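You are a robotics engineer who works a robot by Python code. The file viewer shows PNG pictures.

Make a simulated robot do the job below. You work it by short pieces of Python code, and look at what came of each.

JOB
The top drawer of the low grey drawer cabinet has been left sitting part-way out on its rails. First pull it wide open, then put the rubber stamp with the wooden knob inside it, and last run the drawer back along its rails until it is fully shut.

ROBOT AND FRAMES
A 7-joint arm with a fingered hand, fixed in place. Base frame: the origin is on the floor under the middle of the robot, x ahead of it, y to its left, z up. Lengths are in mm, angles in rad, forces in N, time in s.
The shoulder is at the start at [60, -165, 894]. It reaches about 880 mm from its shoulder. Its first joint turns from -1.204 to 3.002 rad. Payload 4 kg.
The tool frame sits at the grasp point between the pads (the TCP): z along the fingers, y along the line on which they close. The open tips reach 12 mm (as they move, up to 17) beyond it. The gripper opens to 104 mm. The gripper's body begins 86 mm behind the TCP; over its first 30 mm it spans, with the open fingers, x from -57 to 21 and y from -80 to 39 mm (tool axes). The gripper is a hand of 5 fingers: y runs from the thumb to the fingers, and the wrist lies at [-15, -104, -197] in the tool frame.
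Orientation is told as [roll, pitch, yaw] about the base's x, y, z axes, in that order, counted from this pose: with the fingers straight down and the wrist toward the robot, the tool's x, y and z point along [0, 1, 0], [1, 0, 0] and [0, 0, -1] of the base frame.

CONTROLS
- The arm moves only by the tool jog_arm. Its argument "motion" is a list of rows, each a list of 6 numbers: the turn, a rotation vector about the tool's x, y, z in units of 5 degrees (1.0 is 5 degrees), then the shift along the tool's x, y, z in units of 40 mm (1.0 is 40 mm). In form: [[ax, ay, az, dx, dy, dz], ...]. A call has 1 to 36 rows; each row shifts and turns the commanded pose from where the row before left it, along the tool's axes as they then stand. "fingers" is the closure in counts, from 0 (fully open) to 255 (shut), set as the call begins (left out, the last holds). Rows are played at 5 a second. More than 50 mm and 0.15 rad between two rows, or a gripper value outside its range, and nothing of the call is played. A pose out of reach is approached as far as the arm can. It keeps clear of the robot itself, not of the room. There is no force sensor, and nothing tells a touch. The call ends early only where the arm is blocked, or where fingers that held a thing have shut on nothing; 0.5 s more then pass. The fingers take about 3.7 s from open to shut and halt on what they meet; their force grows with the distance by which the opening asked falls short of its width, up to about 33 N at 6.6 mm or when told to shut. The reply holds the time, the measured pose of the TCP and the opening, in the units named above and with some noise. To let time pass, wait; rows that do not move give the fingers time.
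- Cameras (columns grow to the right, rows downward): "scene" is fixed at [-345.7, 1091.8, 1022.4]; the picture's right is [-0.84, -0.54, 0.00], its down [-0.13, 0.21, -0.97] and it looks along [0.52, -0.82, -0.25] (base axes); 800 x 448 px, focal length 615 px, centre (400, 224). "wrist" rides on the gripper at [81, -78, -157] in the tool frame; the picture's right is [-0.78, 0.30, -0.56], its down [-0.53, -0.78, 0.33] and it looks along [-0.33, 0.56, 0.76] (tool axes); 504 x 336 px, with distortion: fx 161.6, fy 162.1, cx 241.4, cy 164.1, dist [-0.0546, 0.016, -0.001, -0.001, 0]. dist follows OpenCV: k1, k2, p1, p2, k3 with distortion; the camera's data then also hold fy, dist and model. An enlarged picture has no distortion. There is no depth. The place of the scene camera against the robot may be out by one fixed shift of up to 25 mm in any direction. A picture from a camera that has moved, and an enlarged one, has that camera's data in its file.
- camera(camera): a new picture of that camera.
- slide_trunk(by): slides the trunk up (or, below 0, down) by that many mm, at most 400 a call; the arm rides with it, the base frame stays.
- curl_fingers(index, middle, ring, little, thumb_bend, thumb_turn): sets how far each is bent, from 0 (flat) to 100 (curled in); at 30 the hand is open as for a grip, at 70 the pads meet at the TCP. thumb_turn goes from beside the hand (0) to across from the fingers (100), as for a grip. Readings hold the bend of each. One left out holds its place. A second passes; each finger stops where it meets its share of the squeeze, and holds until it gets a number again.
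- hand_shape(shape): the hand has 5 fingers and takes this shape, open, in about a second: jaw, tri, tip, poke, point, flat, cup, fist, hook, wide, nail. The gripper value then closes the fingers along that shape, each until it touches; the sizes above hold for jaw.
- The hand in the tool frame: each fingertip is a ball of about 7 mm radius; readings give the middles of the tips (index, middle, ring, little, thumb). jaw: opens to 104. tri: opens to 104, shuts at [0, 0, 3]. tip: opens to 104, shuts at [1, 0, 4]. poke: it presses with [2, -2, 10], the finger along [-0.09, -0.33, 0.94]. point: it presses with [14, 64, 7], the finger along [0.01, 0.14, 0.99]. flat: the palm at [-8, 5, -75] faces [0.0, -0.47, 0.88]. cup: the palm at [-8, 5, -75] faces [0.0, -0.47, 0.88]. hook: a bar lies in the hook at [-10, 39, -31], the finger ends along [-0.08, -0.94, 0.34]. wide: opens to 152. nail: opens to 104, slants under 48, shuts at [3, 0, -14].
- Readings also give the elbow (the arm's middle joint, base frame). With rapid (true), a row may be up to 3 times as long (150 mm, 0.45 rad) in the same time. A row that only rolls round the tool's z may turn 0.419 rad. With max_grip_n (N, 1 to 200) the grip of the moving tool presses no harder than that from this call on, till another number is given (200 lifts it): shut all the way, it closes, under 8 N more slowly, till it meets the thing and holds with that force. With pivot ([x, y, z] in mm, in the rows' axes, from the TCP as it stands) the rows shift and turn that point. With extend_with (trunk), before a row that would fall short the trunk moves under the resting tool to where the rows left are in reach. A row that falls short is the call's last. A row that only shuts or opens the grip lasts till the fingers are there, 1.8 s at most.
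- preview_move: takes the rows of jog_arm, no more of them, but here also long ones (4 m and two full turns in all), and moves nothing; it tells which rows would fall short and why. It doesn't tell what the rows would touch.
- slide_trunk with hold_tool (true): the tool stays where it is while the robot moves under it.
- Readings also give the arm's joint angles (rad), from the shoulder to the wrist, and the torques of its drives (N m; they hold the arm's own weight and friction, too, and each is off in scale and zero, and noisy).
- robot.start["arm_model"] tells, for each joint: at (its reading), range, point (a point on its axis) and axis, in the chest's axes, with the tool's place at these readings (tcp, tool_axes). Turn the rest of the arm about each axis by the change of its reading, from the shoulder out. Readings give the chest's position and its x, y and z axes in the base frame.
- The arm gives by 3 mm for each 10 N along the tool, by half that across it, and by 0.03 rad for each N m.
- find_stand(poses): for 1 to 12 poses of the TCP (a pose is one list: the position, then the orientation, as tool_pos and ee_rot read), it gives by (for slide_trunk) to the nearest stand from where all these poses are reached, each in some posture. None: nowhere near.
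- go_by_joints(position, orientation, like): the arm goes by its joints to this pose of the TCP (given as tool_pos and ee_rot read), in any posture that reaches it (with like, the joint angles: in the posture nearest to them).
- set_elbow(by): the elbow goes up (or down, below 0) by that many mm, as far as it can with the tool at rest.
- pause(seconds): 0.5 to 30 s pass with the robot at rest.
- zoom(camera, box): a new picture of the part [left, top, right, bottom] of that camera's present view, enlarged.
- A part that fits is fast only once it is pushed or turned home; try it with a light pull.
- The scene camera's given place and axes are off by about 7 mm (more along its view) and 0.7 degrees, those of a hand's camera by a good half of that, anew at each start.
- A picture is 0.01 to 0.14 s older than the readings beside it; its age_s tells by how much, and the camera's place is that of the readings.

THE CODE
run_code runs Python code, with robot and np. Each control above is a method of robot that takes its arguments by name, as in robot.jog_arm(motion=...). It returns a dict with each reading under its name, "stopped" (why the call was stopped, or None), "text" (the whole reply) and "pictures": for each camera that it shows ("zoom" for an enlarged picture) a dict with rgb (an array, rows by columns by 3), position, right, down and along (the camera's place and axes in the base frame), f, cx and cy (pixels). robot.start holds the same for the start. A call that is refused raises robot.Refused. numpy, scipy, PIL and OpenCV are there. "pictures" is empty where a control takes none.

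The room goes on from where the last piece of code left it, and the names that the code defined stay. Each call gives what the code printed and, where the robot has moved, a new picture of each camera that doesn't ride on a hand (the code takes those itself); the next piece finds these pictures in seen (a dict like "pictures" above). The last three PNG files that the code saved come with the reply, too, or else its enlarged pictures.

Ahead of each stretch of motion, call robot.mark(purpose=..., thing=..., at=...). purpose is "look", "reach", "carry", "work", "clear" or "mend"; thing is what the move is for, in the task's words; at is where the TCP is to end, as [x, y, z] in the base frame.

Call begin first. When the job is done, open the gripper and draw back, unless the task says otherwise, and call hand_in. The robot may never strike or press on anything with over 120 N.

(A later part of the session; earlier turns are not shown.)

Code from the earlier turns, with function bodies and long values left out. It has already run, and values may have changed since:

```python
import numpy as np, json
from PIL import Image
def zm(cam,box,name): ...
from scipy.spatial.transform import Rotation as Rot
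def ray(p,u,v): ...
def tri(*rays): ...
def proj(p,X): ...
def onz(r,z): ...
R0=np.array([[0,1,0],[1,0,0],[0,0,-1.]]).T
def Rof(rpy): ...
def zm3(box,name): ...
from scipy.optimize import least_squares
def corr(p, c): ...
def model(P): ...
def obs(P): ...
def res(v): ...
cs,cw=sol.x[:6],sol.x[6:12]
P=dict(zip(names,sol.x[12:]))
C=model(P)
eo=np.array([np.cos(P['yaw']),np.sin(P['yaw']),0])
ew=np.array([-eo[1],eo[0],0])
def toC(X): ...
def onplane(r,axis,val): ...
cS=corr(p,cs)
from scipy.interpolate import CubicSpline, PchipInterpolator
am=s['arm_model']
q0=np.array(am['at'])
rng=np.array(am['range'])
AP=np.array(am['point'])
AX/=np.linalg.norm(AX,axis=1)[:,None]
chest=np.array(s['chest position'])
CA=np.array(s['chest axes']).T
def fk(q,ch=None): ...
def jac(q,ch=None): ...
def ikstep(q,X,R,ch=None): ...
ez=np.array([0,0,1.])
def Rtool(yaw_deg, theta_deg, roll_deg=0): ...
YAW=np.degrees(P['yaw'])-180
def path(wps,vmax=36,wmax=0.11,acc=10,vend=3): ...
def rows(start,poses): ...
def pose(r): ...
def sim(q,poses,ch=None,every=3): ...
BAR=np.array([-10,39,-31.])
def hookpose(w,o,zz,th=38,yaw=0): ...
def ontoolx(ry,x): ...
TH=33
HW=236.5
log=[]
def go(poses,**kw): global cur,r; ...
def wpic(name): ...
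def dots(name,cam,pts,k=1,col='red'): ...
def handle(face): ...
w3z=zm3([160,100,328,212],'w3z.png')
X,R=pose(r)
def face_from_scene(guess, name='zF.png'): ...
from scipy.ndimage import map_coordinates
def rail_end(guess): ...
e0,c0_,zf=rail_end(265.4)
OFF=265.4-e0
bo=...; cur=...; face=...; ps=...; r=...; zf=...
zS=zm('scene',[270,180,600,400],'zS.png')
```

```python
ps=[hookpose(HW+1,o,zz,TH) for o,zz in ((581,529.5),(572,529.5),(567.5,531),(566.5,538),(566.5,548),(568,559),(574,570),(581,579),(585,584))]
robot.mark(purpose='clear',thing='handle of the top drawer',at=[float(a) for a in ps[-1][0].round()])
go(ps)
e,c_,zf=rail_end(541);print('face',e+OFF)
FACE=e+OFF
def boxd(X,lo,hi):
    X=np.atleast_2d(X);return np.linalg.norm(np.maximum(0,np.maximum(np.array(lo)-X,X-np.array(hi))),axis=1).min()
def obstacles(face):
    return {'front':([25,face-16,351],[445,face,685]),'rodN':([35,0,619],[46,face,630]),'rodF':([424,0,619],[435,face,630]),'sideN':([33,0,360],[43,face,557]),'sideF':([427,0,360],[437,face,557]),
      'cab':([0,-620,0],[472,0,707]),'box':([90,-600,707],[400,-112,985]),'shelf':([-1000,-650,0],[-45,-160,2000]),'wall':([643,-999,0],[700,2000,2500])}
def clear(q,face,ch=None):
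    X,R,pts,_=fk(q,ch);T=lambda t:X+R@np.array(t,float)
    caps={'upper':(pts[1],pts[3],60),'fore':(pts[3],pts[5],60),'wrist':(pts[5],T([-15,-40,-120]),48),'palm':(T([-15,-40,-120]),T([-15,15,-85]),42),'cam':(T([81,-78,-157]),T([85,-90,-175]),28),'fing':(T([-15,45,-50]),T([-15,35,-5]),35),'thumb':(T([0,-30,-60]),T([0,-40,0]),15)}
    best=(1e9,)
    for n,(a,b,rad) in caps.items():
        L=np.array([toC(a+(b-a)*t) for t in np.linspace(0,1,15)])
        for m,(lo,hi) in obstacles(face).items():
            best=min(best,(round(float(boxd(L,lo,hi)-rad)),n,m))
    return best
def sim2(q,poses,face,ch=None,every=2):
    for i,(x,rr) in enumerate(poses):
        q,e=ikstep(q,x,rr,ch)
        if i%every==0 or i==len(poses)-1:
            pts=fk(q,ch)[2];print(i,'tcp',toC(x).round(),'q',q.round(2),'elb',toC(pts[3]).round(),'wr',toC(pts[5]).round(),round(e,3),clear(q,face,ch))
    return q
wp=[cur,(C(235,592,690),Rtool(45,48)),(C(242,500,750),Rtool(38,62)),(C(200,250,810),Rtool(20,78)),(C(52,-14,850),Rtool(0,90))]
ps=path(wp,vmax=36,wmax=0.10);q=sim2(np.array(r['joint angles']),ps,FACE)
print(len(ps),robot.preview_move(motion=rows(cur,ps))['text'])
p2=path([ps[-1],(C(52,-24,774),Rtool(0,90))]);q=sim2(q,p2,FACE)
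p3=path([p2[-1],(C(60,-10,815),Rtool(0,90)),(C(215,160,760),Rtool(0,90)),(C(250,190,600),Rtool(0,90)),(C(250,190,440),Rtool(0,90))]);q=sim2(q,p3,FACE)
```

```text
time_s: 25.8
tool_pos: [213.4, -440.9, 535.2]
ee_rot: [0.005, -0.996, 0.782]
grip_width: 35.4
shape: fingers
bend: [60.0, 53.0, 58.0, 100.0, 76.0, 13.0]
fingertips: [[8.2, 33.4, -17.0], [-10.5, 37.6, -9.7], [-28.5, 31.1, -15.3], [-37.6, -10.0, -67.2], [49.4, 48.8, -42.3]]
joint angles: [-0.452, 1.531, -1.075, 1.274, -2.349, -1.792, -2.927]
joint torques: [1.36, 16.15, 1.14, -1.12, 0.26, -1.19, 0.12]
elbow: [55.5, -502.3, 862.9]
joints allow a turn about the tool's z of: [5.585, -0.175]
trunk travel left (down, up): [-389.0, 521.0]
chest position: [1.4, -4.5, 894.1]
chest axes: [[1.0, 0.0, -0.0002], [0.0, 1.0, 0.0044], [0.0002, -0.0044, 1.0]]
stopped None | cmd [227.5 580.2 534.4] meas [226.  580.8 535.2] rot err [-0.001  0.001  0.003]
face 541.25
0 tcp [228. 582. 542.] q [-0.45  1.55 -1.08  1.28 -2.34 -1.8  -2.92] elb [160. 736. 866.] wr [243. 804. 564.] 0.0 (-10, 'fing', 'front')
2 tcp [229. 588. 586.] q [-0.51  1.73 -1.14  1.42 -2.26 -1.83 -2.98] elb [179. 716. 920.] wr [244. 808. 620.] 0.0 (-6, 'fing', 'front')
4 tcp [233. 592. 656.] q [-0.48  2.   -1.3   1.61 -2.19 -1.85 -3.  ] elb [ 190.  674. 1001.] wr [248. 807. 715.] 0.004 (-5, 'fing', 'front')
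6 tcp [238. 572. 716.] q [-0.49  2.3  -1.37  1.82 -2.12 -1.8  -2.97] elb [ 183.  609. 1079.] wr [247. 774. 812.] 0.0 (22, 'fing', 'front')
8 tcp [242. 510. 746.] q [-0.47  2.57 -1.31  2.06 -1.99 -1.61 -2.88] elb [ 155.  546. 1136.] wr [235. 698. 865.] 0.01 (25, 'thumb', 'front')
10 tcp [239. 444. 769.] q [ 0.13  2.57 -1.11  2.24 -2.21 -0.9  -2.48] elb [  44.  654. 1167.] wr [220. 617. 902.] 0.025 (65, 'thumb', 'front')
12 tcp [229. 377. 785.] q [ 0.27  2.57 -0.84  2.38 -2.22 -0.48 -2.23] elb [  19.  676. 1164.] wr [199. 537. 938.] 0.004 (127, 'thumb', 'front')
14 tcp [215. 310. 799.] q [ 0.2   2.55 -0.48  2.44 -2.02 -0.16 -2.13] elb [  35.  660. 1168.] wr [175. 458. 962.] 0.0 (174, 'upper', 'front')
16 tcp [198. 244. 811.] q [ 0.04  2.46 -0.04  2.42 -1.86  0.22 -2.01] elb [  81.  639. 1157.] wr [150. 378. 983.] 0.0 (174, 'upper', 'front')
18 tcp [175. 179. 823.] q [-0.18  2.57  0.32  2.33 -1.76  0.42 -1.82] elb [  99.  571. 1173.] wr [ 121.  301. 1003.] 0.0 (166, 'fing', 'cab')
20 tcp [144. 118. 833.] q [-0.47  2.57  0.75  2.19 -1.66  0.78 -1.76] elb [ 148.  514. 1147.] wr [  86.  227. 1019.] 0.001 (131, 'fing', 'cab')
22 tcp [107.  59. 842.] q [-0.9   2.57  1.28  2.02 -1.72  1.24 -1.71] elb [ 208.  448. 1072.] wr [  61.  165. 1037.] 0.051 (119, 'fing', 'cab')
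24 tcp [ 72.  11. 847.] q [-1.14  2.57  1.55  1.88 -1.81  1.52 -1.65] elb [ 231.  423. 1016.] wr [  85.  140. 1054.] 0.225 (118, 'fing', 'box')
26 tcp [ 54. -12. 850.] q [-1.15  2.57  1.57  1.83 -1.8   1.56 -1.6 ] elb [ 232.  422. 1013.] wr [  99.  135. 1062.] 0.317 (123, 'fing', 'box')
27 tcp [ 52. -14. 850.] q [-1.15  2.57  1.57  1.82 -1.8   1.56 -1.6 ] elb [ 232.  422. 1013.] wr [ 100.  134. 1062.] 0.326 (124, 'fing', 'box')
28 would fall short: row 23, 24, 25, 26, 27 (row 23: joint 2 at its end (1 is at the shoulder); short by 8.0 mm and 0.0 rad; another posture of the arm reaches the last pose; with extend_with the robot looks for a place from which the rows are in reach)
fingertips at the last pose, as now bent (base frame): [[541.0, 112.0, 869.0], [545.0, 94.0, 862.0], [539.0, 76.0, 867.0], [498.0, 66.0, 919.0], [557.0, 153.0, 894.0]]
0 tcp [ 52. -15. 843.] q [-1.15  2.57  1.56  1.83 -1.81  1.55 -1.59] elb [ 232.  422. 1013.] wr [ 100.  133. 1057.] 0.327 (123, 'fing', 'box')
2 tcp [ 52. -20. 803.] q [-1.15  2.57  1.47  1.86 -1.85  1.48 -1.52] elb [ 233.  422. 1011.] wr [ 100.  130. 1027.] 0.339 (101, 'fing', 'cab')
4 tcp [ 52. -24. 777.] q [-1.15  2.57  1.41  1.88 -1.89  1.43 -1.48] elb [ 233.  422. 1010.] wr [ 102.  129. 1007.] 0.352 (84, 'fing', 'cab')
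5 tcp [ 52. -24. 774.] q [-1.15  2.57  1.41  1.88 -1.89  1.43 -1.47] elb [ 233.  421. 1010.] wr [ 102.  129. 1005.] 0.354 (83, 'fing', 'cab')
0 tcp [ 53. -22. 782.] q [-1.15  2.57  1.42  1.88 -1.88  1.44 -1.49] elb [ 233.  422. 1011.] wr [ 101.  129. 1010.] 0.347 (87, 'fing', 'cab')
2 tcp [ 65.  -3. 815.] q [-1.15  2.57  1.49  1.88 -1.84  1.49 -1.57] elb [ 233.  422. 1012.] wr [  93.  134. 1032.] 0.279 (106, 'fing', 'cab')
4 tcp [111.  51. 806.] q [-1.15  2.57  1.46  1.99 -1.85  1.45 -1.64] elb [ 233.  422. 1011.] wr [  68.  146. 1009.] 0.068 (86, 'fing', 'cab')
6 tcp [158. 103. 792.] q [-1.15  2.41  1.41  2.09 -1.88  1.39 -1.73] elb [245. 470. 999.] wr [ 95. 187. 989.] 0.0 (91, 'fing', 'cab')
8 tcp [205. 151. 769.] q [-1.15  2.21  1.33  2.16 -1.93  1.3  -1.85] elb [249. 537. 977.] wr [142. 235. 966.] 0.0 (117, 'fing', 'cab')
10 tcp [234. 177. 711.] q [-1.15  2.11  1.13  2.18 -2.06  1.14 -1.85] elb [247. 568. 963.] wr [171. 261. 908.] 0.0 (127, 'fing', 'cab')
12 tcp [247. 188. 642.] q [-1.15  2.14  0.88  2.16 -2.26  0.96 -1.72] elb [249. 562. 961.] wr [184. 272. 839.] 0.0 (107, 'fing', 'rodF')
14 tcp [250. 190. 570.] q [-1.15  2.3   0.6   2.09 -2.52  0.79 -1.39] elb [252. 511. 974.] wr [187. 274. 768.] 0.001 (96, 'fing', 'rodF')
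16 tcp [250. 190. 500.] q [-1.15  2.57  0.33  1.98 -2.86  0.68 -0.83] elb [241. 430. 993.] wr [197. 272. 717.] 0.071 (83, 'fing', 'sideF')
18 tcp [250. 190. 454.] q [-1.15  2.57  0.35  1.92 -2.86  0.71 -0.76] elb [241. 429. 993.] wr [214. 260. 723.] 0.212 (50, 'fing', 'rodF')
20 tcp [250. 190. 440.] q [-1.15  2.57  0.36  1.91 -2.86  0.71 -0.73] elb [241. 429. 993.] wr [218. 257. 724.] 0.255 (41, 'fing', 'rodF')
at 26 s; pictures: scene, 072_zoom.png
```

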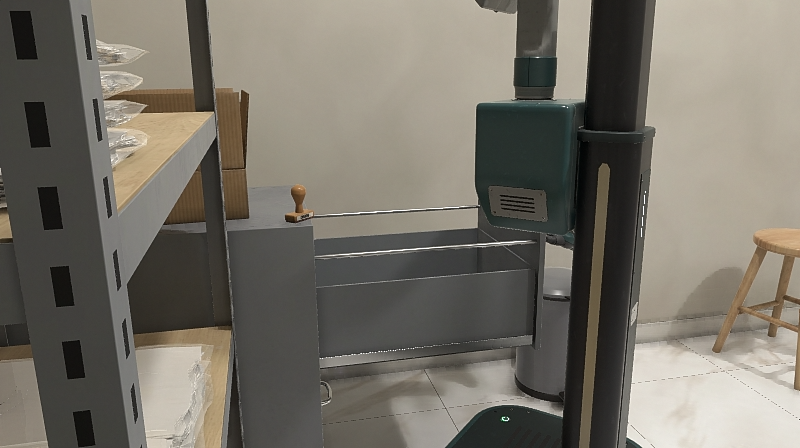

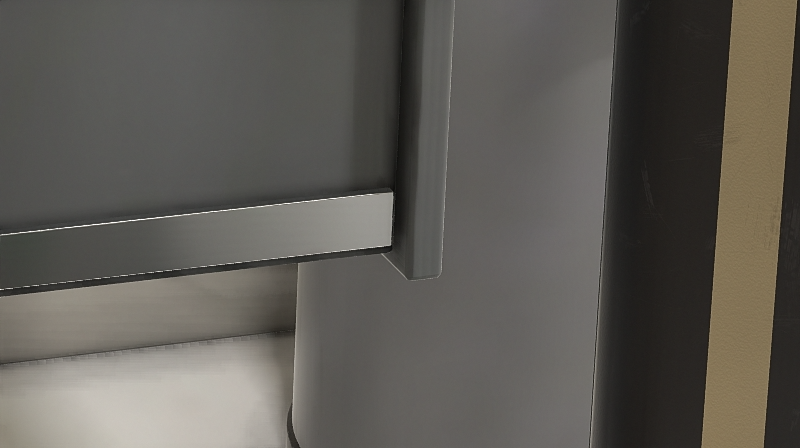

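```python
for dz in (200,):
    ch=chest+[0,0,dz];c2=(cur[0]+[0,0,dz],cur[1])
    for hd in (0,15):
        print('---',dz,hd)
        wp=[c2,(C(215,400,750),Rtool(38,50)),(C(165,200,795),Rtool(22,72)),(C(52,-14,850),Rtool(hd,90))]
        ps=path(wp,vmax=36,wmax=0.10);q=sim2(np.array(r['joint angles']),ps,FACE,ch)
        p2=path([ps[-1],(C(52,-24,774),Rtool(hd,90))]);q=sim2(q,p2,FACE,ch,9)
        p3=path([p2[-1],(C(60,-10,815),Rtool(hd,90)),(C(205,190,760),Rtool(hd,90)),(C(240,230,600),Rtool(hd,90)),(C(240,230,440),Rtool(hd,90))]);q=sim2(q,p3,FACE,ch,3)
        p4=path([p3[-1],(C(240,240,560),Rtool(hd,90)),(C(240,440,730),Rtool(25,75)),(C(240,575,735),Rtool(35,60)),(C(240,590,640),Rtool(35,52))]);q=sim2(q,p4,FACE,ch,2)
        p5=path([p4[-1],(C(240,10,640),Rtool(35,52))]);q=sim2(q,p5,0,ch,4)
```

```text
5  1.32  0.17 -0.68 -0.49] elb [-91. 452. 755.] wr [177. 315. 645.] 0.0 (4, 'fore', 'rodN')
2 tcp [240. 232. 492.] q [-0.03 -0.16  0.35  1.51  0.13 -0.83 -0.47] elb [-106.  453.  756.] wr [177. 316. 690.] 0.0 (28, 'fore', 'rodN')
4 tcp [240. 240. 562.] q [-0.05 -0.18  0.35  1.76  0.11 -1.04 -0.44] elb [-117.  454.  757.] wr [177. 325. 759.] 0.0 (68, 'fore', 'rodN')
6 tcp [240. 272. 624.] q [-0.1  -0.12  0.38  1.97  0.24 -1.23 -0.49] elb [-113.  481.  754.] wr [179. 365. 818.] 0.0 (69, 'fore', 'front')
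8 tcp [240. 321. 674.] q [-0.18 -0.    0.49  2.13  0.51 -1.36 -0.59] elb [-102.  530.  755.] wr [185. 431. 860.] 0.0 (52, 'fore', 'front')
10 tcp [240. 379. 712.] q [-0.27  0.12  0.67  2.18  0.87 -1.43 -0.73] elb [-93. 584. 765.] wr [193. 509. 888.] 0.0 (63, 'fore', 'front')
12 tcp [240. 446. 730.] q [-0.38  0.2   0.89  2.11  1.24 -1.47 -0.95] elb [-96. 631. 782.] wr [203. 596. 892.] 0.0 (40, 'thumb', 'front')
14 tcp [240. 516. 734.] q [-0.45  0.26  1.07  1.93  1.54 -1.57 -1.21] elb [-96. 661. 797.] wr [213. 685. 877.] 0.0 (20, 'thumb', 'front')
16 tcp [240. 579. 731.] q [-0.46  0.33  1.19  1.65  1.77 -1.71 -1.44] elb [-84. 679. 807.] wr [221. 771. 845.] 0.0 (35, 'fing', 'front')
18 tcp [240. 589. 672.] q [-0.42  0.32  1.16  1.4   1.78 -1.74 -1.67] elb [-75. 668. 800.] wr [220. 789. 769.] 0.0 (-7, 'fing', 'front')
20 tcp [240. 590. 643.] q [-0.39  0.33  1.14  1.28  1.77 -1.74 -1.77] elb [-67. 663. 797.] wr [219. 793. 735.] 0.0 (-8, 'fing', 'front')
21 tcp [240. 590. 640.] q [-0.38  0.33  1.14  1.27  1.77 -1.74 -1.78] elb [-66. 662. 797.] wr [219. 793. 731.] 0.0 (-8, 'fing', 'front')
0 tcp [240. 582. 640.] q [-0.38  0.32  1.13  1.29  1.76 -1.73 -1.77] elb [-68. 658. 795.] wr [219. 785. 731.] 0.0 (349, 'fing', 'wall')
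4 tcp [240. 464. 640.] q [-0.29  0.15  0.98  1.55  1.63 -1.57 -1.63] elb [-92. 602. 770.] wr [219. 667. 731.] 0.0 (349, 'fing', 'wall')
8 tcp [240. 320. 640.] q [-0.16 -0.01  0.76  1.69  1.41 -1.37 -1.53] elb [-101.  530.  755.] wr [219. 524. 731.] 0.0 (264, 'fing', 'cab')
12 tcp [240. 177. 640.] q [ 0.01 -0.15  0.56  1.63  1.17 -1.18 -1.48] elb [-92. 453. 755.] wr [219. 380. 731.] 0.0 (120, 'fing', 'cab')
16 tcp [240.  43. 640.] q [ 0.21 -0.25  0.43  1.4   0.99 -0.98 -1.48] elb [-70. 379. 772.] wr [219. 246. 731.] 0.0 (-14, 'fing', 'cab')
19 tcp [240.  10. 640.] q [ 0.27 -0.27  0.42  1.32  0.96 -0.93 -1.49] elb [-61. 361. 780.] wr [219. 213. 731.] 0.0 (-35, 'fing', 'cab')
--- 200 15
0 tcp [227. 572. 735.] q [-0.44  1.53 -1.06  1.29 -2.35 -1.76 -2.92] elb [ 158.  737. 1061.] wr [242. 794. 757.] 0.0 (41, 'thumb', 'front')
2 tcp [226. 527. 737.] q [-0.42  1.62 -1.05  1.49 -2.31 -1.57 -2.98] elb [ 169.  729. 1088.] wr [235. 747. 775.] 0.0 (8, 'thumb', 'front')
4 tcp [221. 457. 743.] q [-0.24  1.71 -1.1   1.77 -2.23 -1.23 -3.  ] elb [ 173.  723. 1120.] wr [220. 671. 807.] 0.051 (36, 'thumb', 'front')
6 tcp [213. 387. 752.] q [ 0.26  1.72 -1.39  2.01 -2.14 -0.8  -3.  ] elb [ 158.  737. 1123.] wr [201. 592. 841.] 0.118 (91, 'wrist', 'front')
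8 tcp [201. 319. 765.] q [ 0.85  1.67 -1.73  2.22 -1.58 -0.37 -3.  ] elb [ 153.  744. 1100.] wr [176. 508. 884.] 0.595 (140, 'fore', 'front')
10 tcp [182. 252. 782.] q [-1.09  2.57 -0.27  2.37 -0.81 -1.39 -3.  ] elb [ 240.  445. 1205.] wr [134. 461. 903.] 0.56 (167, 'fore', 'front')
12 tcp [160. 187. 798.] q [-0.97  2.57 -0.03  2.39 -0.46 -1.12 -3.  ] elb [ 227.  452. 1238.] wr [130. 387. 939.] 0.705 (190, 'thumb', 'rodN')
14 tcp [134. 124. 814.] q [-0.89  2.57  0.17  2.33 -0.15 -0.87 -3.  ] elb [ 217.  457. 1259.] wr [141. 327. 976.] 0.855 (174, 'fing', 'cab')
16 tcp [101.  63. 829.] q [-0.83  2.57  0.29  2.23  0.1  -0.66 -3.  ] elb [ 209.  462. 1273.] wr [ 159.  283. 1012.] 1.014 (162, 'fing', 'cab')
18 tcp [ 70.  12. 843.] q [-0.8   2.57  0.35  2.14  0.27 -0.5  -3.  ] elb [ 204.  466. 1282.] wr [ 179.  258. 1039.] 1.141 (165, 'fing', 'cab')
20 tcp [ 54. -12. 849.] q [-0.78  2.57  0.36  2.1   0.33 -0.43 -3.  ] elb [ 202.  468. 1285.] wr [ 188.  250. 1050.] 1.196 (165, 'fing', 'box')
21 tcp [ 52. -14. 850.] q [-0.78  2.57  0.37  2.09  0.33 -0.42 -3.  ] elb [ 202.  468. 1285.] wr [ 189.  249. 1051.] 1.201 (164, 'fing', 'box')
0 tcp [ 52. -15. 843.] q [-0.81  2.57  0.37  2.09  0.34 -0.45 -3.  ] elb [ 205.  464. 1280.] wr [ 188.  249. 1043.] 1.216 (162, 'fing', 'cab')
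5 tcp [ 52. -24. 774.] q [-1.06  2.57  0.43  2.06  0.41 -0.73 -3.  ] elb [ 233.  436. 1219.] wr [174. 249. 965.] 1.329 (118, 'fing', 'cab')
0 tcp [ 53. -22. 782.] q [-1.03  2.57  0.42  2.07  0.4  -0.7  -3.  ] elb [ 230.  438. 1226.] wr [176. 249. 973.] 1.318 (120, 'fing', 'cab')
3 tcp [ 83.  25. 812.] q [-0.88  2.57  0.32  2.12  0.26 -0.54 -3.  ] elb [ 215.  455. 1261.] wr [ 183.  266. 1005.] 1.147 (141, 'fing', 'cab')
6 tcp [143. 109. 795.] q [-0.88  2.57  0.17  2.18 -0.01 -0.56 -3.  ] elb [ 217.  457. 1260.] wr [183. 307. 978.] 0.914 (158, 'fing', 'cab')
9 tcp [203. 187. 762.] q [-0.95  2.57 -0.01  2.18 -0.3  -0.61 -3.  ] elb [ 225.  453. 1243.] wr [195. 358. 938.] 0.681 (161, 'fing', 'rodF')
12 tcp [233. 222. 671.] q [-1.15  2.57 -0.05  2.   -0.46 -0.74 -3.  ] elb [ 243.  436. 1190.] wr [225. 384. 875.] 0.55 (88, 'fing', 'rodF')
15 tcp [240. 230. 567.] q [-1.15  2.57 -0.02  1.84 -0.58 -0.83 -3.  ] elb [ 243.  436. 1191.] wr [275. 361. 880.] 0.587 (91, 'fing', 'rodF')
18 tcp [240. 230. 472.] q [-1.15  2.57 -0.02  1.79 -0.66 -0.96 -3.  ] elb [ 243.  436. 1191.] wr [290. 359. 883.] 0.811 (123, 'thumb', 'rodF')
21 tcp [240. 230. 440.] q [ 1.   -0.32  2.31  1.25  2.86  0.9   0.82] elb [ 47. 240. 905.] wr [201. 328. 637.] 0.063 (44, 'cam', 'rodN')
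0 tcp [240. 230. 448.] q [ 1.08 -0.27  2.44  1.28  2.86  0.9   0.72] elb [ 67. 238. 922.] wr [201. 328. 645.] 0.011 (47, 'cam', 'rodN')
2 tcp [240. 232. 492.] q [ 1.19 -0.33  2.44  1.47  2.84  0.98  0.74] elb [ 64. 216. 956.] wr [201. 330. 690.] 0.0 (56, 'cam', 'rodN')
4 tcp [240. 240. 562.] q [ 1.35 -0.39  2.43  1.72  2.77  1.09  0.77] elb [  58.  194. 1007.] wr [201. 338. 759.] 0.0 (95, 'cam', 'rodN')
6 tcp [240. 272. 624.] q [ 1.45 -0.39  2.39  1.93  2.7   1.27  0.75] elb [  63.  189. 1039.] wr [200. 376. 818.] 0.0 (118, 'fing', 'rodF')
8 tcp [240. 321. 674.] q [ 1.47 -0.31  2.32  2.09  2.63  1.54  0.66] elb [  90.  201. 1048.] wr [200. 437. 860.] 0.0 (129, 'fing', 'rodF')
10 tcp [240. 379. 712.] q [ 1.43 -0.15  2.21  2.16  2.52  1.83  0.54] elb [ 134.  234. 1035.] wr [200. 511. 888.] 0.0 (97, 'thumb', 'front')
12 tcp [240. 446. 730.] q [1.45 0.16 2.22 2.12 2.28 2.01 0.27] elb [ 204.  311. 1040.] wr [202. 596. 892.] 0.0 (40, 'thumb', 'front')
14 tcp [240. 516. 734.] q [1.51 0.54 2.27 1.93 1.92 2.01 0.02] elb [ 254.  426. 1062.] wr [212. 685. 877.] 0.0 (20, 'thumb', 'front')
16 tcp [240. 579. 731.] q [ 1.51  0.88  2.38  1.65  1.63  2.01 -0.06] elb [ 258.  542. 1066.] wr [221. 771. 845.] 0.0 (35, 'fing', 'front')
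18 tcp [240. 589. 672.] q [ 1.18  0.93  2.57  1.41  1.72  2.01 -0.01] elb [ 242.  570. 1003.] wr [222. 814. 797.] 0.159 (28, 'fing', 'front')
20 tcp [240. 590. 643.] q [1.   0.88 2.57 1.29 1.87 2.01 0.05] elb [229. 566. 965.] wr [230. 831. 784.] 0.295 (55, 'fing', 'front')
21 tcp [240. 590. 640.] q [0.98 0.87 2.57 1.28 1.89 2.01 0.05] elb [228. 566. 961.] wr [231. 831. 781.] 0.306 (57, 'fing', 'front')
0 tcp [240. 582. 640.] q [1.   0.85 2.57 1.3  1.89 2.01 0.05] elb [230. 559. 962.] wr [231. 822. 779.] 0.291 (351, 'palm', 'wall')
4 tcp [240. 464. 640.] q [1.18 0.58 2.57 1.56 2.04 2.01 0.01] elb [238. 455. 972.] wr [229. 688. 752.] 0.151 (344, 'fing', 'wall')
8 tcp [240. 320. 640.] q [1.26 0.16 2.57 1.69 2.44 2.01 0.18] elb [190. 319. 976.] wr [222. 526. 734.] 0.028 (268, 'fing', 'cab')
12 tcp [240. 177. 640.] q [ 1.34 -0.16  2.57  1.63  2.73  1.79  0.37] elb [121. 234. 999.] wr [219. 380. 731.] 0.0 (120, 'fing', 'cab')
16 tcp [240.  43. 640.] q [ 1.37 -0.33  2.57  1.41  2.86  1.46  0.48] elb [  74.  200. 1013.] wr [221. 247. 732.] 0.01 (-13, 'fing', 'cab')
19 tcp [240.  10. 640.] q [ 1.37 -0.35  2.57  1.32  2.86  1.37  0.5 ] elb [  68.  197. 1013.] wr [223. 215. 733.] 0.027 (-35, 'fing', 'cab')
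at 26 s; pictures: none, as the robot has not moved
```

```python
def ikbest(X,R,qs,ch,qref=None,wt=0.02):
    qref=qs if qref is None else qref
    def f(q):
        x,rr,_,_=fk(q,ch);return np.r_[(X-x)/100,3*Rot.from_matrix(R@rr.T).as_rotvec(),wt*(q-qref)]
    return least_squares(f,np.clip(qs,rng[:,0]+.02,rng[:,1]-.02),bounds=(rng[:,0],rng[:,1])).x
qn=np.array(r['joint angles'])
dz=200;ch=chest+[0,0,dz];c2=(cur[0]+[0,0,dz],cur[1])
for hd in (0,):
    qg=ikbest(C(52,-14,850),Rtool(hd,90),np.array([1.4,0.4,-1.2,1.8,-2,1.3,-1.7]),ch);print('qg',qg.round(2))
    jp=[]
    for t in np.linspace(0,1,11):
        q=qn+(qg-qn)*t;x,rr,pts,_=fk(q,ch);jp.append((x,rr))
        print(round(t,1),toC(x).round(),np.degrees(Rot.from_matrix(rr@R0.T).as_euler('xyz')).round(),toC(pts[3]).round(),clear(q,FACE,ch))
    p2=path([jp[-1],(C(52,-24,774),Rtool(hd,90))]);q=sim2(qg,p2,FACE,ch,9)
    p3=path([p2[-1],(C(60,-10,815),Rtool(hd,90)),(C(205,190,760),Rtool(hd,90)),(C(240,230,600),Rtool(hd,90)),(C(240,230,440),Rtool(hd,90))]);q=sim2(q,p3,FACE,ch,3)
```

```text
qg [ 1.42  0.26 -1.55  1.84 -2.36  1.59 -1.57]
0.0 [223. 580. 736.] [ -0. -57.  45.] [ 158.  738. 1061.] (48, 'thumb', 'front')
0.1 [222. 514. 665.] [ 15. -50.  27.] [ 149.  737. 1019.] (-15, 'thumb', 'front')
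0.2 [215. 431. 611.] [ 27. -41.  15.] [147. 721. 976.] (-42, 'palm', 'front')
0.3 [201. 336. 579.] [ 35. -31.   9.] [153. 691. 938.] (-56, 'fore', 'front')
0.4 [180. 238. 573.] [ 40. -21.   8.] [164. 648. 909.] (-5, 'fore', 'front')
0.5 [151. 148. 590.] [ 42. -11.   9.] [179. 595. 894.] (68, 'fore', 'front')
0.6 [120.  75. 624.] [40. -3. 12.] [195. 535. 893.] (19, 'fing', 'cab')
0.7 [ 90.  23. 671.] [34.  4. 13.] [208. 473. 910.] (-33, 'fing', 'cab')
0.8 [ 67.  -7. 724.] [25.  7. 11.] [216. 412. 942.] (-24, 'fing', 'cab')
0.9 [ 55. -18. 783.] [13.  7.  7.] [215. 356. 987.] (36, 'fing', 'box')
1.0 [ 52. -14. 850.] [0. 0. 0.] [ 203.  309. 1043.] (42, 'fing', 'box')
0 tcp [ 52. -15. 843.] q [ 1.41  0.26 -1.56  1.84 -2.37  1.58 -1.57] elb [ 202.  308. 1040.] wr [ -11.   69. 1040.] 0.0 (41, 'fing', 'box')
5 tcp [ 52. -24. 774.] q [ 1.31  0.23 -1.65  1.74 -2.49  1.48 -1.54] elb [ 192.  306. 1005.] wr [-11.  60. 971.] 0.0 (32, 'fing', 'box')
0 tcp [ 53. -22. 782.] q [ 1.32  0.23 -1.64  1.76 -2.48  1.49 -1.55] elb [ 194.  307. 1009.] wr [-11.  62. 979.] 0.0 (33, 'fing', 'box')
3 tcp [ 83.  25. 812.] q [ 1.37  0.4  -1.61  1.94 -2.44  1.52 -1.57] elb [ 225.  354. 1027.] wr [  20.  109. 1009.] 0.0 (75, 'fing', 'cab')
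6 tcp [143. 109. 795.] q [ 1.34  0.72 -1.65  2.13 -2.49  1.41 -1.62] elb [ 255.  459. 1029.] wr [ 80. 193. 992.] 0.0 (98, 'fing', 'cab')
9 tcp [203. 187. 762.] q [ 1.28  1.03 -1.7   2.19 -2.58  1.18 -1.73] elb [ 250.  563. 1035.] wr [139. 272. 960.] 0.0 (149, 'fing', 'cab')
12 tcp [233. 222. 671.] q [ 1.11  1.07 -1.78  2.03 -2.79  0.95 -1.68] elb [ 239.  586. 1009.] wr [170. 307. 868.] 0.0 (127, 'fing', 'rodF')
15 tcp [240. 230. 567.] q [ 0.74  0.96 -1.56  1.76 -2.86  0.81 -1.68] elb [212. 582. 937.] wr [176. 314. 765.] 0.131 (100, 'cam', 'rodN')
18 tcp [240. 230. 472.] q [ 0.18  0.65 -0.82  1.43 -2.86  0.65 -2.2 ] elb [104. 588. 821.] wr [176. 313. 672.] 0.214 (30, 'fore', 'front')
21 tcp [240. 230. 440.] q [-0.02  0.22 -0.14  1.29 -2.86  0.6  -3.  ] elb [-19. 536. 760.] wr [177. 314. 639.] 0.145 (1, 'fore', 'front')
at 26 s; pictures: none, as the robot has not moved
```

```python
KX=np.array([[[0,-a[2],a[1]],[a[2],0,-a[0]],[-a[1],a[0],0]] for a in AX]);TA=np.array(am['tool_axes']).T;TP=np.array(am['tcp'])
MC=np.array([ew,eo,ez]);OC=C(0,0,0)
def fkb(Q,dz=0):
    # batch FK in the cabinet frame axes (w,o,z is left-handed, so return base frame)
    n=len(Q);R=np.tile(np.eye(3),(n,1,1));t=np.zeros((n,3));pts=np.zeros((n,7,3));axs=np.zeros((n,7,3))
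    for i in range(7):
        pts[:,i]=R@AP[i]+t;axs[:,i]=R@AX[i]
        a=(Q[:,i]-q0[i])[:,None,None];Ri=np.eye(3)+np.sin(a)*KX[i]+(1-np.cos(a))*(KX[i]@KX[i])
        t=t+np.einsum('nij,nj->ni',R,AP[i]-Ri@AP[i]);R=R@Ri
    c=chest+np.array([0,0,dz])
    return (R@TP+t)@CA.T+c,CA@R@TA,pts@CA.T+c,axs@CA.T
def ikb(Q,X,R,dz,it=40):
    Q=Q.copy()
    for _ in range(it):
        x,rr,pts,axs=fkb(Q,dz)
        e=np.c_[(X-x)/1000,Rot.from_matrix(R@rr.transpose(0,2,1)).as_rotvec()]
        J=np.concatenate([np.cross(axs,x[:,None]-pts)/1000,axs],2).transpose(0,2,1)
        dq=np.einsum('nji,nj->ni',J,np.linalg.solve(J@J.transpose(0,2,1)+1e-5*np.eye(6),e[...,None])[...,0])
        Q+=dq*np.minimum(1,0.4/(np.abs(dq).max(1,keepdims=True)+1e-9))
    return Q,np.linalg.norm(e,axis=1)
def marg(Q): return np.minimum(Q-rng[:,0],rng[:,1]-Q).min(-1)
rs=np.random.RandomState(0)
def family(X,R,dz,n=6):
    Q,e=ikb(rs.uniform(rng[:,0],rng[:,1],(1500,7)),X,R,dz);Q=(Q+np.pi)%(2*np.pi)-np.pi
    Q=Q[(e<1e-3)&(marg(Q)>0.1)&(Q[:,4]<-0.5)&(Q[:,6]<0)&(Q[:,2]<0.3)]
    if not len(Q):print('  none');return
    Q=Q[np.argsort(Q[:,0])]
    for q in Q[np.linspace(0,len(Q)-1,n).astype(int)]:
        print('  ',q.round(2),'elb',toC(fkb(q[None],dz)[2][0,3]).round(),clear(q,FACE,chest+[0,0,dz]))
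for dz in (0,180):
    for hd in (0,22,45):
        print('dz',dz,'hd',hd,'place');family(C(250,200,440),Rtool(hd,90),dz,4)
        print(' stamp');family(C(52,-24,774),Rtool(hd,90),dz,3)
```

```text
dz 0 hd 0 place
  none
 stamp
   [ 1.4   0.15 -1.15  1.78 -2.35  1.9  -1.82] elb [183. 281. 844.] (32, 'fing', 'box')
   [ 1.88  0.23 -1.66  1.78 -1.93  1.48 -1.56] elb [190. 309. 992.] (32, 'fing', 'box')
   [ 2.58 -0.16 -2.44  1.78 -1.25  0.63 -1.53] elb [  11.  313. 1167.] (32, 'fing', 'box')
dz 0 hd 22 place
   [ 0.24  0.81 -0.59  1.81 -2.49  0.91 -2.9 ] elb [142. 611. 661.] (-58, 'fore', 'front')
   [ 0.53  0.99 -1.04  1.81 -2.49  0.74 -2.61] elb [194. 609. 724.] (-45, 'fore', 'front')
   [ 0.94  1.04 -1.58  1.81 -2.56  0.61 -2.3 ] elb [230. 588. 782.] (-1, 'fore', 'front')
   [ 1.39  0.97 -2.18  1.81 -2.76  0.48 -1.84] elb [256. 543. 846.] (50, 'fore', 'front')
 stamp
   [ 1.11  0.07 -0.81  1.83 -2.54  1.91 -2.43] elb [149. 280. 755.] (18, 'fing', 'box')
   [ 1.56  0.32 -1.33  1.83 -2.09  1.51 -2.06] elb [217. 323. 895.] (18, 'fing', 'box')
   [ 2.55 -0.04 -2.46  1.83 -1.28  0.41 -1.92] elb [  46.  332. 1166.] (18, 'fing', 'box')
dz 0 hd 45 place
   [ 1.48  0.94 -2.27  1.69 -1.97  0.17 -2.89] elb [258. 535. 860.] (60, 'fore', 'front')
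   [ 1.53  0.91 -2.36  1.69 -2.08  0.13 -2.74] elb [260. 524. 871.] (68, 'fore', 'front')
   [ 1.57  0.89 -2.43  1.69 -2.23  0.09 -2.55] elb [261. 516. 878.] (75, 'fore', 'front')
   [ 1.59  0.87 -2.46  1.69 -2.36  0.08 -2.4 ] elb [262. 511. 882.] (78, 'fore', 'front')
 stamp
   [ 1.02  0.02 -0.62  1.79 -2.44  1.85 -2.9 ] elb [129. 280. 728.] (14, 'fing', 'box')
   [ 1.47  0.37 -1.21  1.79 -1.96  1.37 -2.55] elb [224. 339. 866.] (14, 'fing', 'box')
   [ 2.48  0.07 -2.46  1.79 -0.82  0.29 -2.81] elb [  87.  345. 1151.] (14, 'fing', 'box')
dz 180 hd 0 place
  none
 stamp
   [ 0.99  0.18 -1.24  1.77 -2.76  1.7  -1.87] elb [155. 323. 892.] (32, 'fing', 'box')
   [ 1.45  0.22 -1.74  1.77 -2.38  1.43 -1.47] elb [ 197.  297. 1029.] (32, 'fing', 'box')
   [ 2.07 -0.15 -2.44  1.77 -1.98  0.8  -0.99] elb [  91.  237. 1218.] (32, 'fing', 'box')
dz 180 hd 22 place
   [ 0.35  0.65 -0.96  1.22 -2.54  0.4  -2.89] elb [132. 555. 812.] (28, 'fore', 'front')
   [ 0.4   0.68 -1.08  1.22 -2.58  0.37 -2.76] elb [145. 552. 823.] (35, 'fore', 'front')
   [ 0.48  0.7  -1.22  1.22 -2.65  0.33 -2.6 ] elb [160. 546. 835.] (43, 'fore', 'front')
   [ 0.57  0.72 -1.39  1.22 -2.76  0.3  -2.37] elb [175. 537. 849.] (54, 'fore', 'front')
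 stamp
   [ 0.8   0.19 -0.99  1.81 -2.76  1.55 -2.42] elb [132. 353. 845.] (18, 'fing', 'box')
   [ 1.26  0.34 -1.53  1.81 -2.45  1.29 -1.98] elb [210. 340. 975.] (18, 'fing', 'box')
   [ 2.06 -0.04 -2.46  1.81 -2.22  0.58 -1.19] elb [ 121.  259. 1218.] (18, 'fing', 'box')
dz 180 hd 45 place
   [ 0.96  0.66 -2.08  1.09 -2.74 -0.11 -2.23] elb [218. 474. 905.] (91, 'cam', 'rodN')
   [ 0.99  0.64 -2.15  1.09 -2.47 -0.12 -2.45] elb [220. 466. 910.] (91, 'cam', 'rodN')
   [ 1.06  0.6  -2.3   1.08 -2.06 -0.18 -2.75] elb [223. 449. 920.] (91, 'cam', 'rodN')
   [ 1.12  0.55 -2.45  1.08 -1.82 -0.25 -2.88] elb [224. 430. 929.] (91, 'cam', 'rodN')
 stamp
   [ 0.75  0.21 -0.87  1.77 -2.53  1.42 -2.9 ] elb [130. 364. 837.] (14, 'fing', 'box')
   [ 1.2   0.4  -1.42  1.77 -2.27  1.08 -2.52] elb [215. 364. 959.] (14, 'fing', 'box')
   [ 2.02  0.07 -2.46  1.77 -2.26  0.32 -1.62] elb [ 153.  282. 1205.] (14, 'fing', 'box')
at 26 s; pictures: none, as the robot has not moved
```

```python
import time
# waypoint = w,o,z,heading,theta,roll
V=dict(dz=(190,30,180,260),
 a1w=(215,40,100,400),a1o=(380,40,250,480),a1z=(750,25,700,900),a1h=(35,12,-30,70),a1t=(45,10,20,100),a1r=(0,10,-40,40),
 a2w=(150,40,50,350),a2o=(160,40,50,260),a2z=(800,25,740,900),a2h=(20,12,-30,70),a2t=(70,10,20,100),a2r=(0,10,-40,40),
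 hg=(15,10,-30,45),tg=(92,3,82,98),rg=(0,4,-10,10),
 pw=(270,35,170,335),po=(140,35,120,350),hp=(30,8,-30,60),
 c1w=(260,40,100,380),c1o=(380,40,200,470),c1z=(720,25,620,850),c1h=(35,12,-40,70),c1t=(70,10,20,100),c1r=(0,10,-40,40),
 c2z=(745,10,715,800),c2h=(30,10,-40,70),c2t=(58,8,20,100),
 uw=(250,35,170,320),uz=(645,15,615,655),uh=(35,8,20,60),ut=(50,6,35,62),ur=(0,8,-20,20))
vn=list(V);v0,vs,vl,vh=np.array([V[n] for n in vn],float).T
def W2P(Wp):
    return OC+Wp[...,:3]@MC,(Rot.from_euler('xyz',np.radians(np.stack([Wp[...,5],Wp[...,4]-90,Wp[...,3]],-1).reshape(-1,3))).as_matrix()@R0).reshape(Wp.shape[:-1]+(3,3))
def curve(wl,n):
    wl=np.array(wl,float);d=np.diff(wl,axis=0);u=np.r_[0,np.cumsum(np.linalg.norm(d[:,:3],axis=1))]
    return PchipInterpolator(u,wl)(np.linspace(0,u[-1],n+1)[1:])
st=np.r_[toC(cur[0]),YAW,TH,0]
TIP=np.array([-8,35,8.])
def plan(v):
    g=dict(zip(vn,v));G=lambda p:[g[p+k] for k in 'wozhtr']
    og=[g['hg'],g['tg'],g['rg']];op=[g['hp'],g['tg'],g['rg']];ou=[g['uh'],g['ut'],g['ur']]
    t=MC@(Rtool(*ou)@TIP);U=np.array([g['uw'],FACE+8,g['uz']])-t
    A=[st+[0,0,g['dz'],0,0,0],G('a1'),G('a2'),[52,-14,845]+og]
    A2=[A[-1],[52,-24,774]+og]
    B=[A2[-1],[60,-14,812]+og,[g['pw']-40,g['po']-5,770]+op,[g['pw'],g['po'],620]+op,[g['pw'],g['po'],440]+op]
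    Cc=[B[-1],[g['pw'],g['po']+10,520]+op,G('c1'),[U[0],U[1]+15,g['c2z'],g['c2h'],g['c2t'],g['ur']],list(U+[0,22,0])+ou]
    D=[Cc[-1],list(U-[0,FACE,0])+ou]
    return A,A2,B,Cc,D
NS=(20,2,16,22,12)
SPH=np.array([[-15,-70,-158,48],[-15,-40,-120,45],[-15,-12,-102,42],[-15,15,-85,40],[83,-82,-165,32],[0,50,-40,22],[-35,50,-40,22],[0,50,0,18],[-35,50,-10,18],[0,-45,0,15],[0,-30,-50,18]],float)
OB=obstacles(FACE);LO=np.array([b[0] for b in OB.values()],float);HI=np.array([b[1] for b in OB.values()],float)
def evalp(Vs,full=False):
    Wp=np.array([np.vstack([curve(wl,n) for wl,n in zip(plan(v),NS)]) for v in Vs]);Xs,Rs=W2P(Wp)
    dzs=Vs[:,0];Q=np.tile(qn,(len(Vs),1));Qs=[Q];CL=[];E=[]
    for i in range(Wp.shape[1]):
        Q,e=ikb(Q,Xs[:,i]-dzs[:,None]*ez,Rs[:,i],0,3);Qs.append(Q);E.append(e)
        pts=fkb(Q)[2]+dzs[:,None,None]*ez
        S=np.concatenate([pts[:,[1]]+(pts[:,[3]]-pts[:,[1]])*np.array([.5,.75,1])[:,None],pts[:,[3]]+(pts[:,[5]]-pts[:,[3]])*np.linspace(.15,1,7)[:,None],Xs[:,i,None]+np.einsum('nij,kj->nki',Rs[:,i],SPH[:,:3])],1)
        S=(S-OC)@MC.T;rad=np.r_[[60]*10,SPH[:,3]]
        CL.append(np.linalg.norm(np.maximum(0,np.maximum(LO-S[:,:,None],S[:,:,None]-HI)),axis=-1).min(-1)-rad)
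    Qs=np.stack(Qs,1);CL=np.stack(CL,1)[:,:-NS[-1]];E=np.stack(E,1)
    m=np.minimum(Qs-rng[:,0],rng[:,1]-Qs)[:,2:]
    need=np.r_[[55]*10,[40]*5,[25]*6]
    viol=np.maximum(0,need-CL);viol[:,-4:,15:]*=0.15
    dq=np.diff(Qs,axis=1);dW=np.diff(Wp,axis=1)
    cost=(np.maximum(0,0.22-m)**2).sum((1,2))*40+(viol**2).sum((1,2))/400+(dq**2).sum((1,2))*1.5+np.linalg.norm(dW[...,:3],axis=2).sum(1)/150+np.linalg.norm(dW[...,3:],axis=2).sum(1)/60+(E>0.01).sum(1)*3
    cost+=((Vs[:,vn.index('tg')]-90)/8)**2+(Vs[:,vn.index('rg')]/10)**2
    return (cost,Wp,Qs,CL) if full else cost
def cem(mu,sg,T=45,n=120):
    t0=time.time();best=(1e9,mu);cov=np.diag(sg**2);k=0
    while time.time()-t0<T:
        Vs=np.clip(rs.multivariate_normal(mu,cov,n),vl,vh);Vs[0]=best[1];c=evalp(Vs);i=np.argsort(c)[:n//5]
        if c[i[0]]<best[0]:best=(c[i[0]],Vs[i[0]].copy())
        d=Vs[i]-mu;cov=0.8*cov+0.2*d.T@d/len(i);mu=Vs[i].mean(0);k+=1
    print('gens',k,'best',best[0]);return best[1]
def show(v,step=3):
    c,Wp,Qs,CL=evalp(v[None],True);print({n:round(float(a)) for n,a in zip(vn,v)})
    for i in range(0,Wp.shape[1],step):print(i,Wp[0,i].round(),Qs[0,i+1].round(2),round(marg(Qs[0,i+1]),2),(CL[0,i,:10].min().round(),CL[0,i,10:].min().round()) if i<CL.shape[1] else '')
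np.set_printoptions(legacy='1.25')
vb=cem(v0,vs);show(vb)
```

```text
gens 97 best 38.30870893364886
{'dz': 183, 'a1w': 287, 'a1o': 442, 'a1z': 777, 'a1h': 59, 'a1t': 56, 'a1r': -6, 'a2w': 137, 'a2o': 178, 'a2z': 810, 'a2h': 21, 'a2t': 80, 'a2r': 1, 'hg': 29, 'tg': 94, 'rg': -2, 'pw': 277, 'po': 212, 'hp': 27, 'c1w': 225, 'c1o': 331, 'c1z': 758, 'c1h': 35, 'c1t': 90, 'c1r': -7, 'c2z': 734, 'c2h': 18, 'c2t': 50, 'uw': 319, 'uz': 620, 'uh': 34, 'ut': 51, 'ur': 10}
0 [248. 551. 733.  50.  38.  -2.] [-0.4   1.63 -1.03  1.35 -2.4  -1.65 -2.87] 0.13 (185.0, 25.0)
3 [286. 464. 771.  58.  53.  -6.] [-0.33  1.86 -0.84  1.61 -2.5  -1.23 -2.75] 0.25 (158.0, 50.0)
6 [270. 377. 788.  53.  63.  -5.] [-0.29  1.98 -0.68  1.93 -2.39 -0.75 -2.72] 0.28 (173.0, 122.0)
9 [213. 289. 798.  35.  71.  -1.] [ 0.6   1.67 -1.13  2.31 -2.58  0.18 -2.4 ] 0.2 (217.0, 203.0)
12 [150. 200. 807.  22.  78.   1.] [ 0.82  1.21 -1.16  2.45 -2.64  1.01 -2.13] 0.07 (240.0, 172.0)
15 [105. 110. 822.  21.  86.   1.] [ 1.    0.76 -1.18  2.27 -2.5   1.4  -2.14] 0.24 (199.0, 116.0)
18 [ 65.  17. 839.  26.  92.  -1.] [ 1.15  0.41 -1.22  1.95 -2.37  1.52 -2.23] 0.49 (175.0, 59.0)
21 [ 52. -24. 774.  29.  94.  -2.] [ 1.1   0.29 -1.31  1.74 -2.44  1.39 -2.31] 0.42 (124.0, 22.0)
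24 [102.  45. 808.  29.  94.  -2.] [ 1.11  0.53 -1.23  1.96 -2.34  1.42 -2.36] 0.53 (186.0, 79.0)
27 [194. 170. 789.  27.  94.  -2.] [ 0.99  1.   -1.15  2.13 -2.22  1.2  -2.53] 0.39 (230.0, 127.0)
30 [253. 210. 742.  27.  94.  -2.] [ 0.89  1.13 -1.17  2.   -2.17  0.97 -2.71] 0.29 (226.0, 147.0)
33 [277. 212. 606.  27.  94.  -2.] [ 0.72  1.   -1.26  1.69 -2.31  0.68 -2.77] 0.23 (143.0, 78.0)
36 [277. 212. 482.  27.  94.  -2.] [ 0.62  0.8  -1.32  1.31 -2.36  0.43 -2.84] 0.16 (77.0, 80.0)
39 [277. 220. 508.  27.  94.  -2.] [ 0.62  0.87 -1.3   1.42 -2.37  0.48 -2.82] 0.18 (85.0, 80.0)
42 [263. 247. 622.  29.  94.  -3.] [ 0.68  1.12 -1.25  1.83 -2.35  0.66 -2.76] 0.24 (145.0, 96.0)
45 [234. 292. 728.  34.  92.  -6.] [ 0.74  1.41 -1.19  2.18 -2.26  0.72 -2.79] 0.22 (215.0, 166.0)
48 [227. 353. 757.  35.  88.  -7.] [ 0.69  1.7  -1.23  2.3  -2.21  0.45 -2.84] 0.16 (213.0, 131.0)
51 [263. 472. 752.  27.  70.   1.] [ 0.3   1.97 -1.38  2.04 -2.18 -0.55 -2.84] 0.16 (176.0, 39.0)
54 [301. 580. 741.  19.  52.   9.] [ 0.28  1.8  -1.68  1.54 -2.16 -1.29 -2.7 ] 0.3 (218.0, 61.0)
57 [306. 600. 692.  22.  50.  10.] [ 0.26  1.6  -1.74  1.25 -2.18 -1.46 -2.66] 0.35 (219.0, 27.0)
60 [306. 555. 605.  34.  51.  10.] [ 0.34  1.28 -1.75  0.87 -2.35 -1.51 -2.58] 0.42 
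63 [306. 415. 605.  34.  51.  10.] [ 0.54  1.28 -1.7   1.2  -2.42 -1.11 -2.62] 0.39 
66 [306. 274. 605.  34.  51.  10.] [ 0.68  1.13 -1.64  1.28 -2.42 -0.8  -2.62] 0.38 
69 [306. 133. 605.  34.  51.  10.] [ 0.8   0.86 -1.61  1.16 -2.41 -0.59 -2.59] 0.41
at 26 s; pictures: none, as the robot has not moved
```

```python
robot.mark(purpose='reach',thing='rubber stamp with the wooden knob',at=[float(a) for a in C(52,-24,774).round()])
r=robot.slide_trunk(by=185);print(r['text'],r['stopped'])
cur=(cur[0]+[0,0,185],cur[1]);print(toC(cur[0]),toC(r['tool_pos']))
ch=chest+[0,0,185];qn=np.array(r['joint angles'])
def wpath(wl,**kw):
    # dense curve through (w,o,z,heading,theta,roll) waypoints, timed by path()
    Wp=curve(wl,60);Xs,Rs=W2P(Wp);X0,R0_=W2P(np.array(wl[0],float))
    return path([(X0,R0_)]+list(zip(Xs,Rs)),**kw)
def curw(c=None):
    c=cur if c is None else c
    e=np.degrees(Rot.from_matrix(c[1]@R0.T).as_euler('xyz'));return np.r_[toC(c[0]),e[2],e[1]+90,e[0]]
for a1,a2 in (([287,442,777,59,56,-6],[150,178,810,21,80,1]),([270,430,770,52,54,-4],[170,178,805,25,78,0]),([262,430,762,50,50,0],[180,178,795,30,76,0])):
    ps=wpath([curw(),a1,a2,[54,-10,845,27,92,0]],vmax=32,wmax=0.09)
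    print('---',len(ps));q=sim2(qn,ps,FACE,ch,2)
    ex=[(C(52,-24,774),Rtool(27,92)),(C(60,-14,812),Rtool(27,92)),(C(237,205,770),Rtool(27,92)),(C(277,212,620),Rtool(27,92)),(C(277,212,440),Rtool(27,92))]
    print(robot.preview_move(motion=rows(cur,ps+ex))['text'])
```

```text
time_s: 28.5
tool_pos: [212.8, -442.1, 719.8]
ee_rot: [0.005, -0.996, 0.78]
grip_width: 35.4
shape: fingers
bend: [60.0, 53.0, 58.0, 100.0, 76.0, 13.0]
fingertips: [[8.2, 33.4, -17.0], [-10.5, 37.6, -9.7], [-28.5, 31.1, -15.3], [-37.6, -10.0, -67.2], [49.4, 48.8, -42.3]]
joint angles: [-0.407, 1.525, -1.119, 1.269, -2.351, -1.794, -2.925]
joint torques: [0.34, 17.42, 1.04, -0.86, 0.41, -1.13, 0.04]
elbow: [56.7, -502.9, 1045.2]
trunk travel left (down, up): [-574.0, 336.0]
chest position: [0.7, -5.0, 1080.2]
chest axes: [[1.0, 0.0, -0.0002], [0.0, 1.0, 0.0046], [0.0002, -0.0046, 1.0]] None
[227.5   580.242 719.408] [226.399 582.121 719.8  ]
--- 26
0 tcp [232. 575. 722.] q [-0.39  1.54 -1.11  1.27 -2.36 -1.77 -2.9 ] elb [ 160.  736. 1048.] wr [249. 797. 746.] 0.0 (36, 'fing', 'front')
2 tcp [254. 543. 739.] q [-0.34  1.65 -1.06  1.38 -2.42 -1.6  -2.86] elb [ 171.  726. 1084.] wr [284. 759. 786.] 0.0 (21, 'thumb', 'front')
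4 tcp [278. 492. 762.] q [-0.29  1.79 -0.94  1.53 -2.5  -1.35 -2.78] elb [ 178.  712. 1130.] wr [319. 696. 842.] 0.0 (36, 'thumb', 'front')
6 tcp [287. 433. 779.] q [-0.27  1.89 -0.79  1.7  -2.54 -1.06 -2.7 ] elb [ 181.  699. 1163.] wr [328. 624. 888.] 0.0 (78, 'thumb', 'front')
8 tcp [271. 374. 788.] q [-0.24  1.95 -0.69  1.93 -2.44 -0.7  -2.69] elb [ 178.  691. 1185.] wr [294. 555. 918.] 0.0 (128, 'thumb', 'front')
10 tcp [245. 326. 794.] q [-0.11  1.88 -0.64  2.14 -2.23 -0.28 -2.78] elb [ 171.  707. 1169.] wr [244. 496. 938.] 0.0 (172, 'thumb', 'front')
12 tcp [215. 280. 798.] q [ 1.34  1.63 -1.82  2.31 -2.42  0.3  -2.56] elb [ 162.  736. 1073.] wr [194. 440. 954.] 0.0 (210, 'thumb', 'rodN')
14 tcp [181. 230. 803.] q [ 1.42  1.4  -1.86  2.41 -2.72  0.68 -2.04] elb [ 209.  676. 1061.] wr [145. 375. 969.] 0.0 (189, 'thumb', 'rodN')
16 tcp [150. 177. 810.] q [ 1.45  1.13 -1.81  2.39 -2.65  0.96 -1.88] elb [ 247.  592. 1054.] wr [111. 310. 986.] 0.0 (155, 'fing', 'cab')
18 tcp [122. 123. 819.] q [ 1.5   0.88 -1.77  2.29 -2.49  1.1  -1.84] elb [ 262.  508. 1058.] wr [  88.  244. 1004.] 0.0 (120, 'fing', 'cab')
20 tcp [ 94.  68. 829.] q [ 1.54  0.66 -1.73  2.15 -2.35  1.16 -1.85] elb [ 257.  433. 1067.] wr [  66.  179. 1021.] 0.0 (100, 'fing', 'cab')
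22 tcp [ 68.  18. 839.] q [ 1.58  0.48 -1.7   1.98 -2.22  1.17 -1.91] elb [ 240.  373. 1077.] wr [  48.  120. 1037.] 0.0 (58, 'fing', 'box')
24 tcp [ 55.  -7. 844.] q [ 1.59  0.39 -1.69  1.88 -2.15  1.17 -1.97] elb [ 229.  346. 1081.] wr [  39.   90. 1045.] 0.0 (30, 'fing', 'box')
25 tcp [ 54. -10. 845.] q [ 1.59  0.38 -1.69  1.87 -2.15  1.17 -1.98] elb [ 227.  344. 1082.] wr [  38.   87. 1046.] 0.0 (28, 'fing', 'box')
every row is in reach
fingertips at the last pose, as now bent (base frame): [[535.0, -192.0, 457.0], [547.0, -206.0, 450.0], [550.0, -225.0, 455.0], [519.0, -252.0, 509.0], [532.0, -148.0, 482.0]]
--- 25
0 tcp [231. 574. 722.] q [-0.39  1.54 -1.11  1.27 -2.36 -1.77 -2.91] elb [ 160.  736. 1048.] wr [248. 796. 746.] 0.0 (36, 'fing', 'front')
2 tcp [248. 536. 737.] q [-0.35  1.66 -1.06  1.43 -2.38 -1.58 -2.89] elb [ 172.  725. 1087.] wr [272. 753. 783.] 0.0 (14, 'thumb', 'front')
4 tcp [265. 480. 757.] q [-0.3   1.8  -0.97  1.62 -2.38 -1.3  -2.86] elb [ 179.  711. 1133.] wr [291. 688. 833.] 0.0 (33, 'thumb', 'front')
6 tcp [270. 420. 772.] q [-0.28  1.89 -0.83  1.8  -2.38 -1.   -2.81] elb [ 180.  699. 1163.] wr [295. 617. 874.] 0.0 (82, 'thumb', 'front')
8 tcp [258. 360. 782.] q [-0.24  1.92 -0.7   2.   -2.26 -0.64 -2.83] elb [ 179.  696. 1175.] wr [268. 546. 906.] 0.0 (136, 'thumb', 'front')
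10 tcp [235. 303. 789.] q [ 0.27  1.72 -0.91  2.2  -2.04 -0.07 -3.  ] elb [ 163.  732. 1114.] wr [224. 476. 930.] 0.0 (190, 'fore', 'front')
12 tcp [207. 249. 795.] q [ 1.28  1.51 -1.76  2.33 -2.72  0.42 -2.2 ] elb [ 187.  707. 1063.] wr [178. 407. 950.] 0.0 (200, 'thumb', 'rodN')
14 tcp [178. 194. 802.] q [ 1.32  1.27 -1.72  2.35 -2.68  0.77 -2.05] elb [ 229.  638. 1045.] wr [143. 338. 970.] 0.0 (165, 'fing', 'cab')
16 tcp [150. 140. 812.] q [ 1.38  1.02 -1.68  2.29 -2.54  0.97 -2.01] elb [ 254.  557. 1040.] wr [119. 271. 990.] 0.0 (127, 'fing', 'cab')
18 tcp [120.  87. 822.] q [ 1.44  0.79 -1.66  2.18 -2.41  1.1  -1.99] elb [ 260.  477. 1043.] wr [  93.  206. 1010.] 0.0 (102, 'fing', 'cab')
20 tcp [ 87.  36. 834.] q [ 1.49  0.58 -1.63  2.03 -2.28  1.18 -1.99] elb [ 250.  405. 1052.] wr [  65.  144. 1029.] 0.0 (77, 'fing', 'box')
22 tcp [ 62.   1. 842.] q [ 1.51  0.43 -1.61  1.91 -2.2   1.22 -2.01] elb [ 234.  359. 1058.] wr [  44.  100. 1042.] 0.0 (39, 'fing', 'box')
24 tcp [ 54. -10. 845.] q [ 1.52  0.39 -1.61  1.87 -2.18  1.23 -2.02] elb [ 228.  345. 1060.] wr [  38.   87. 1046.] 0.0 (28, 'fing', 'box')
every row is in reach
fingertips at the last pose, as now bent (base frame): [[535.0, -192.0, 457.0], [547.0, -206.0, 450.0], [550.0, -225.0, 455.0], [519.0, -252.0, 509.0], [531.0, -148.0, 482.0]]
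--- 25
0 tcp [230. 574. 722.] q [-0.39  1.54 -1.11  1.27 -2.36 -1.77 -2.9 ] elb [ 159.  736. 1047.] wr [247. 795. 745.] 0.0 (36, 'fing', 'front')
2 tcp [245. 534. 735.] q [-0.34  1.63 -1.06  1.41 -2.39 -1.59 -2.87] elb [ 170.  728. 1079.] wr [271. 752. 775.] 0.0 (10, 'thumb', 'front')
4 tcp [259. 476. 752.] q [-0.29  1.74 -0.97  1.59 -2.42 -1.33 -2.81] elb [ 177.  717. 1115.] wr [290. 688. 817.] 0.0 (29, 'thumb', 'front')
6 tcp [262. 416. 764.] q [-0.25  1.81 -0.84  1.76 -2.44 -1.04 -2.74] elb [ 179.  709. 1139.] wr [294. 619. 854.] 0.0 (80, 'thumb', 'front')
8 tcp [252. 356. 773.] q [-0.22  1.83 -0.71  1.95 -2.36 -0.68 -2.74] elb [ 178.  707. 1148.] wr [271. 549. 885.] 0.0 (134, 'wrist', 'front')
10 tcp [233. 298. 779.] q [-0.11  1.72 -0.6   2.14 -2.18 -0.22 -2.86] elb [ 175.  718. 1116.] wr [233. 479. 911.] 0.0 (171, 'fore', 'front')
12 tcp [209. 242. 786.] q [ 0.26  1.46 -0.74  2.26 -2.5   0.34 -2.52] elb [ 179.  713. 1033.] wr [193. 408. 935.] 0.0 (196, 'thumb', 'rodN')
14 tcp [184. 187. 794.] q [ 0.44  1.15 -0.74  2.29 -2.47  0.82 -2.56] elb [192. 655. 947.] wr [160. 337. 958.] 0.0 (153, 'fing', 'cab')
16 tcp [157. 132. 804.] q [ 0.62  0.88 -0.81  2.24 -2.49  1.16 -2.55] elb [202. 570. 900.] wr [133. 268. 981.] 0.0 (115, 'fing', 'cab')
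18 tcp [125.  81. 817.] q [ 0.77  0.64 -0.89  2.14 -2.51  1.39 -2.5 ] elb [201. 483. 884.] wr [ 103.  203. 1003.] 0.0 (94, 'fing', 'cab')
20 tcp [ 90.  33. 831.] q [ 0.89  0.43 -0.95  2.02 -2.52  1.55 -2.45] elb [189. 405. 887.] wr [  71.  141. 1026.] 0.0 (73, 'fing', 'box')
22 tcp [ 63.  -0. 842.] q [ 0.96  0.29 -0.99  1.91 -2.52  1.62 -2.43] elb [174. 355. 896.] wr [  46.  100. 1041.] 0.0 (38, 'fing', 'box')
24 tcp [ 54. -10. 845.] q [ 0.98  0.25 -1.    1.87 -2.52  1.63 -2.42] elb [169. 341. 900.] wr [  38.   87. 1046.] 0.0 (28, 'fing', 'box')
every row is in reach
fingertips at the last pose, as now bent (base frame): [[535.0, -192.0, 457.0], [547.0, -207.0, 450.0], [550.0, -225.0, 456.0], [520.0, -252.0, 509.0], [532.0, -148.0, 482.0]]
at 29 s; pictures: scene
```

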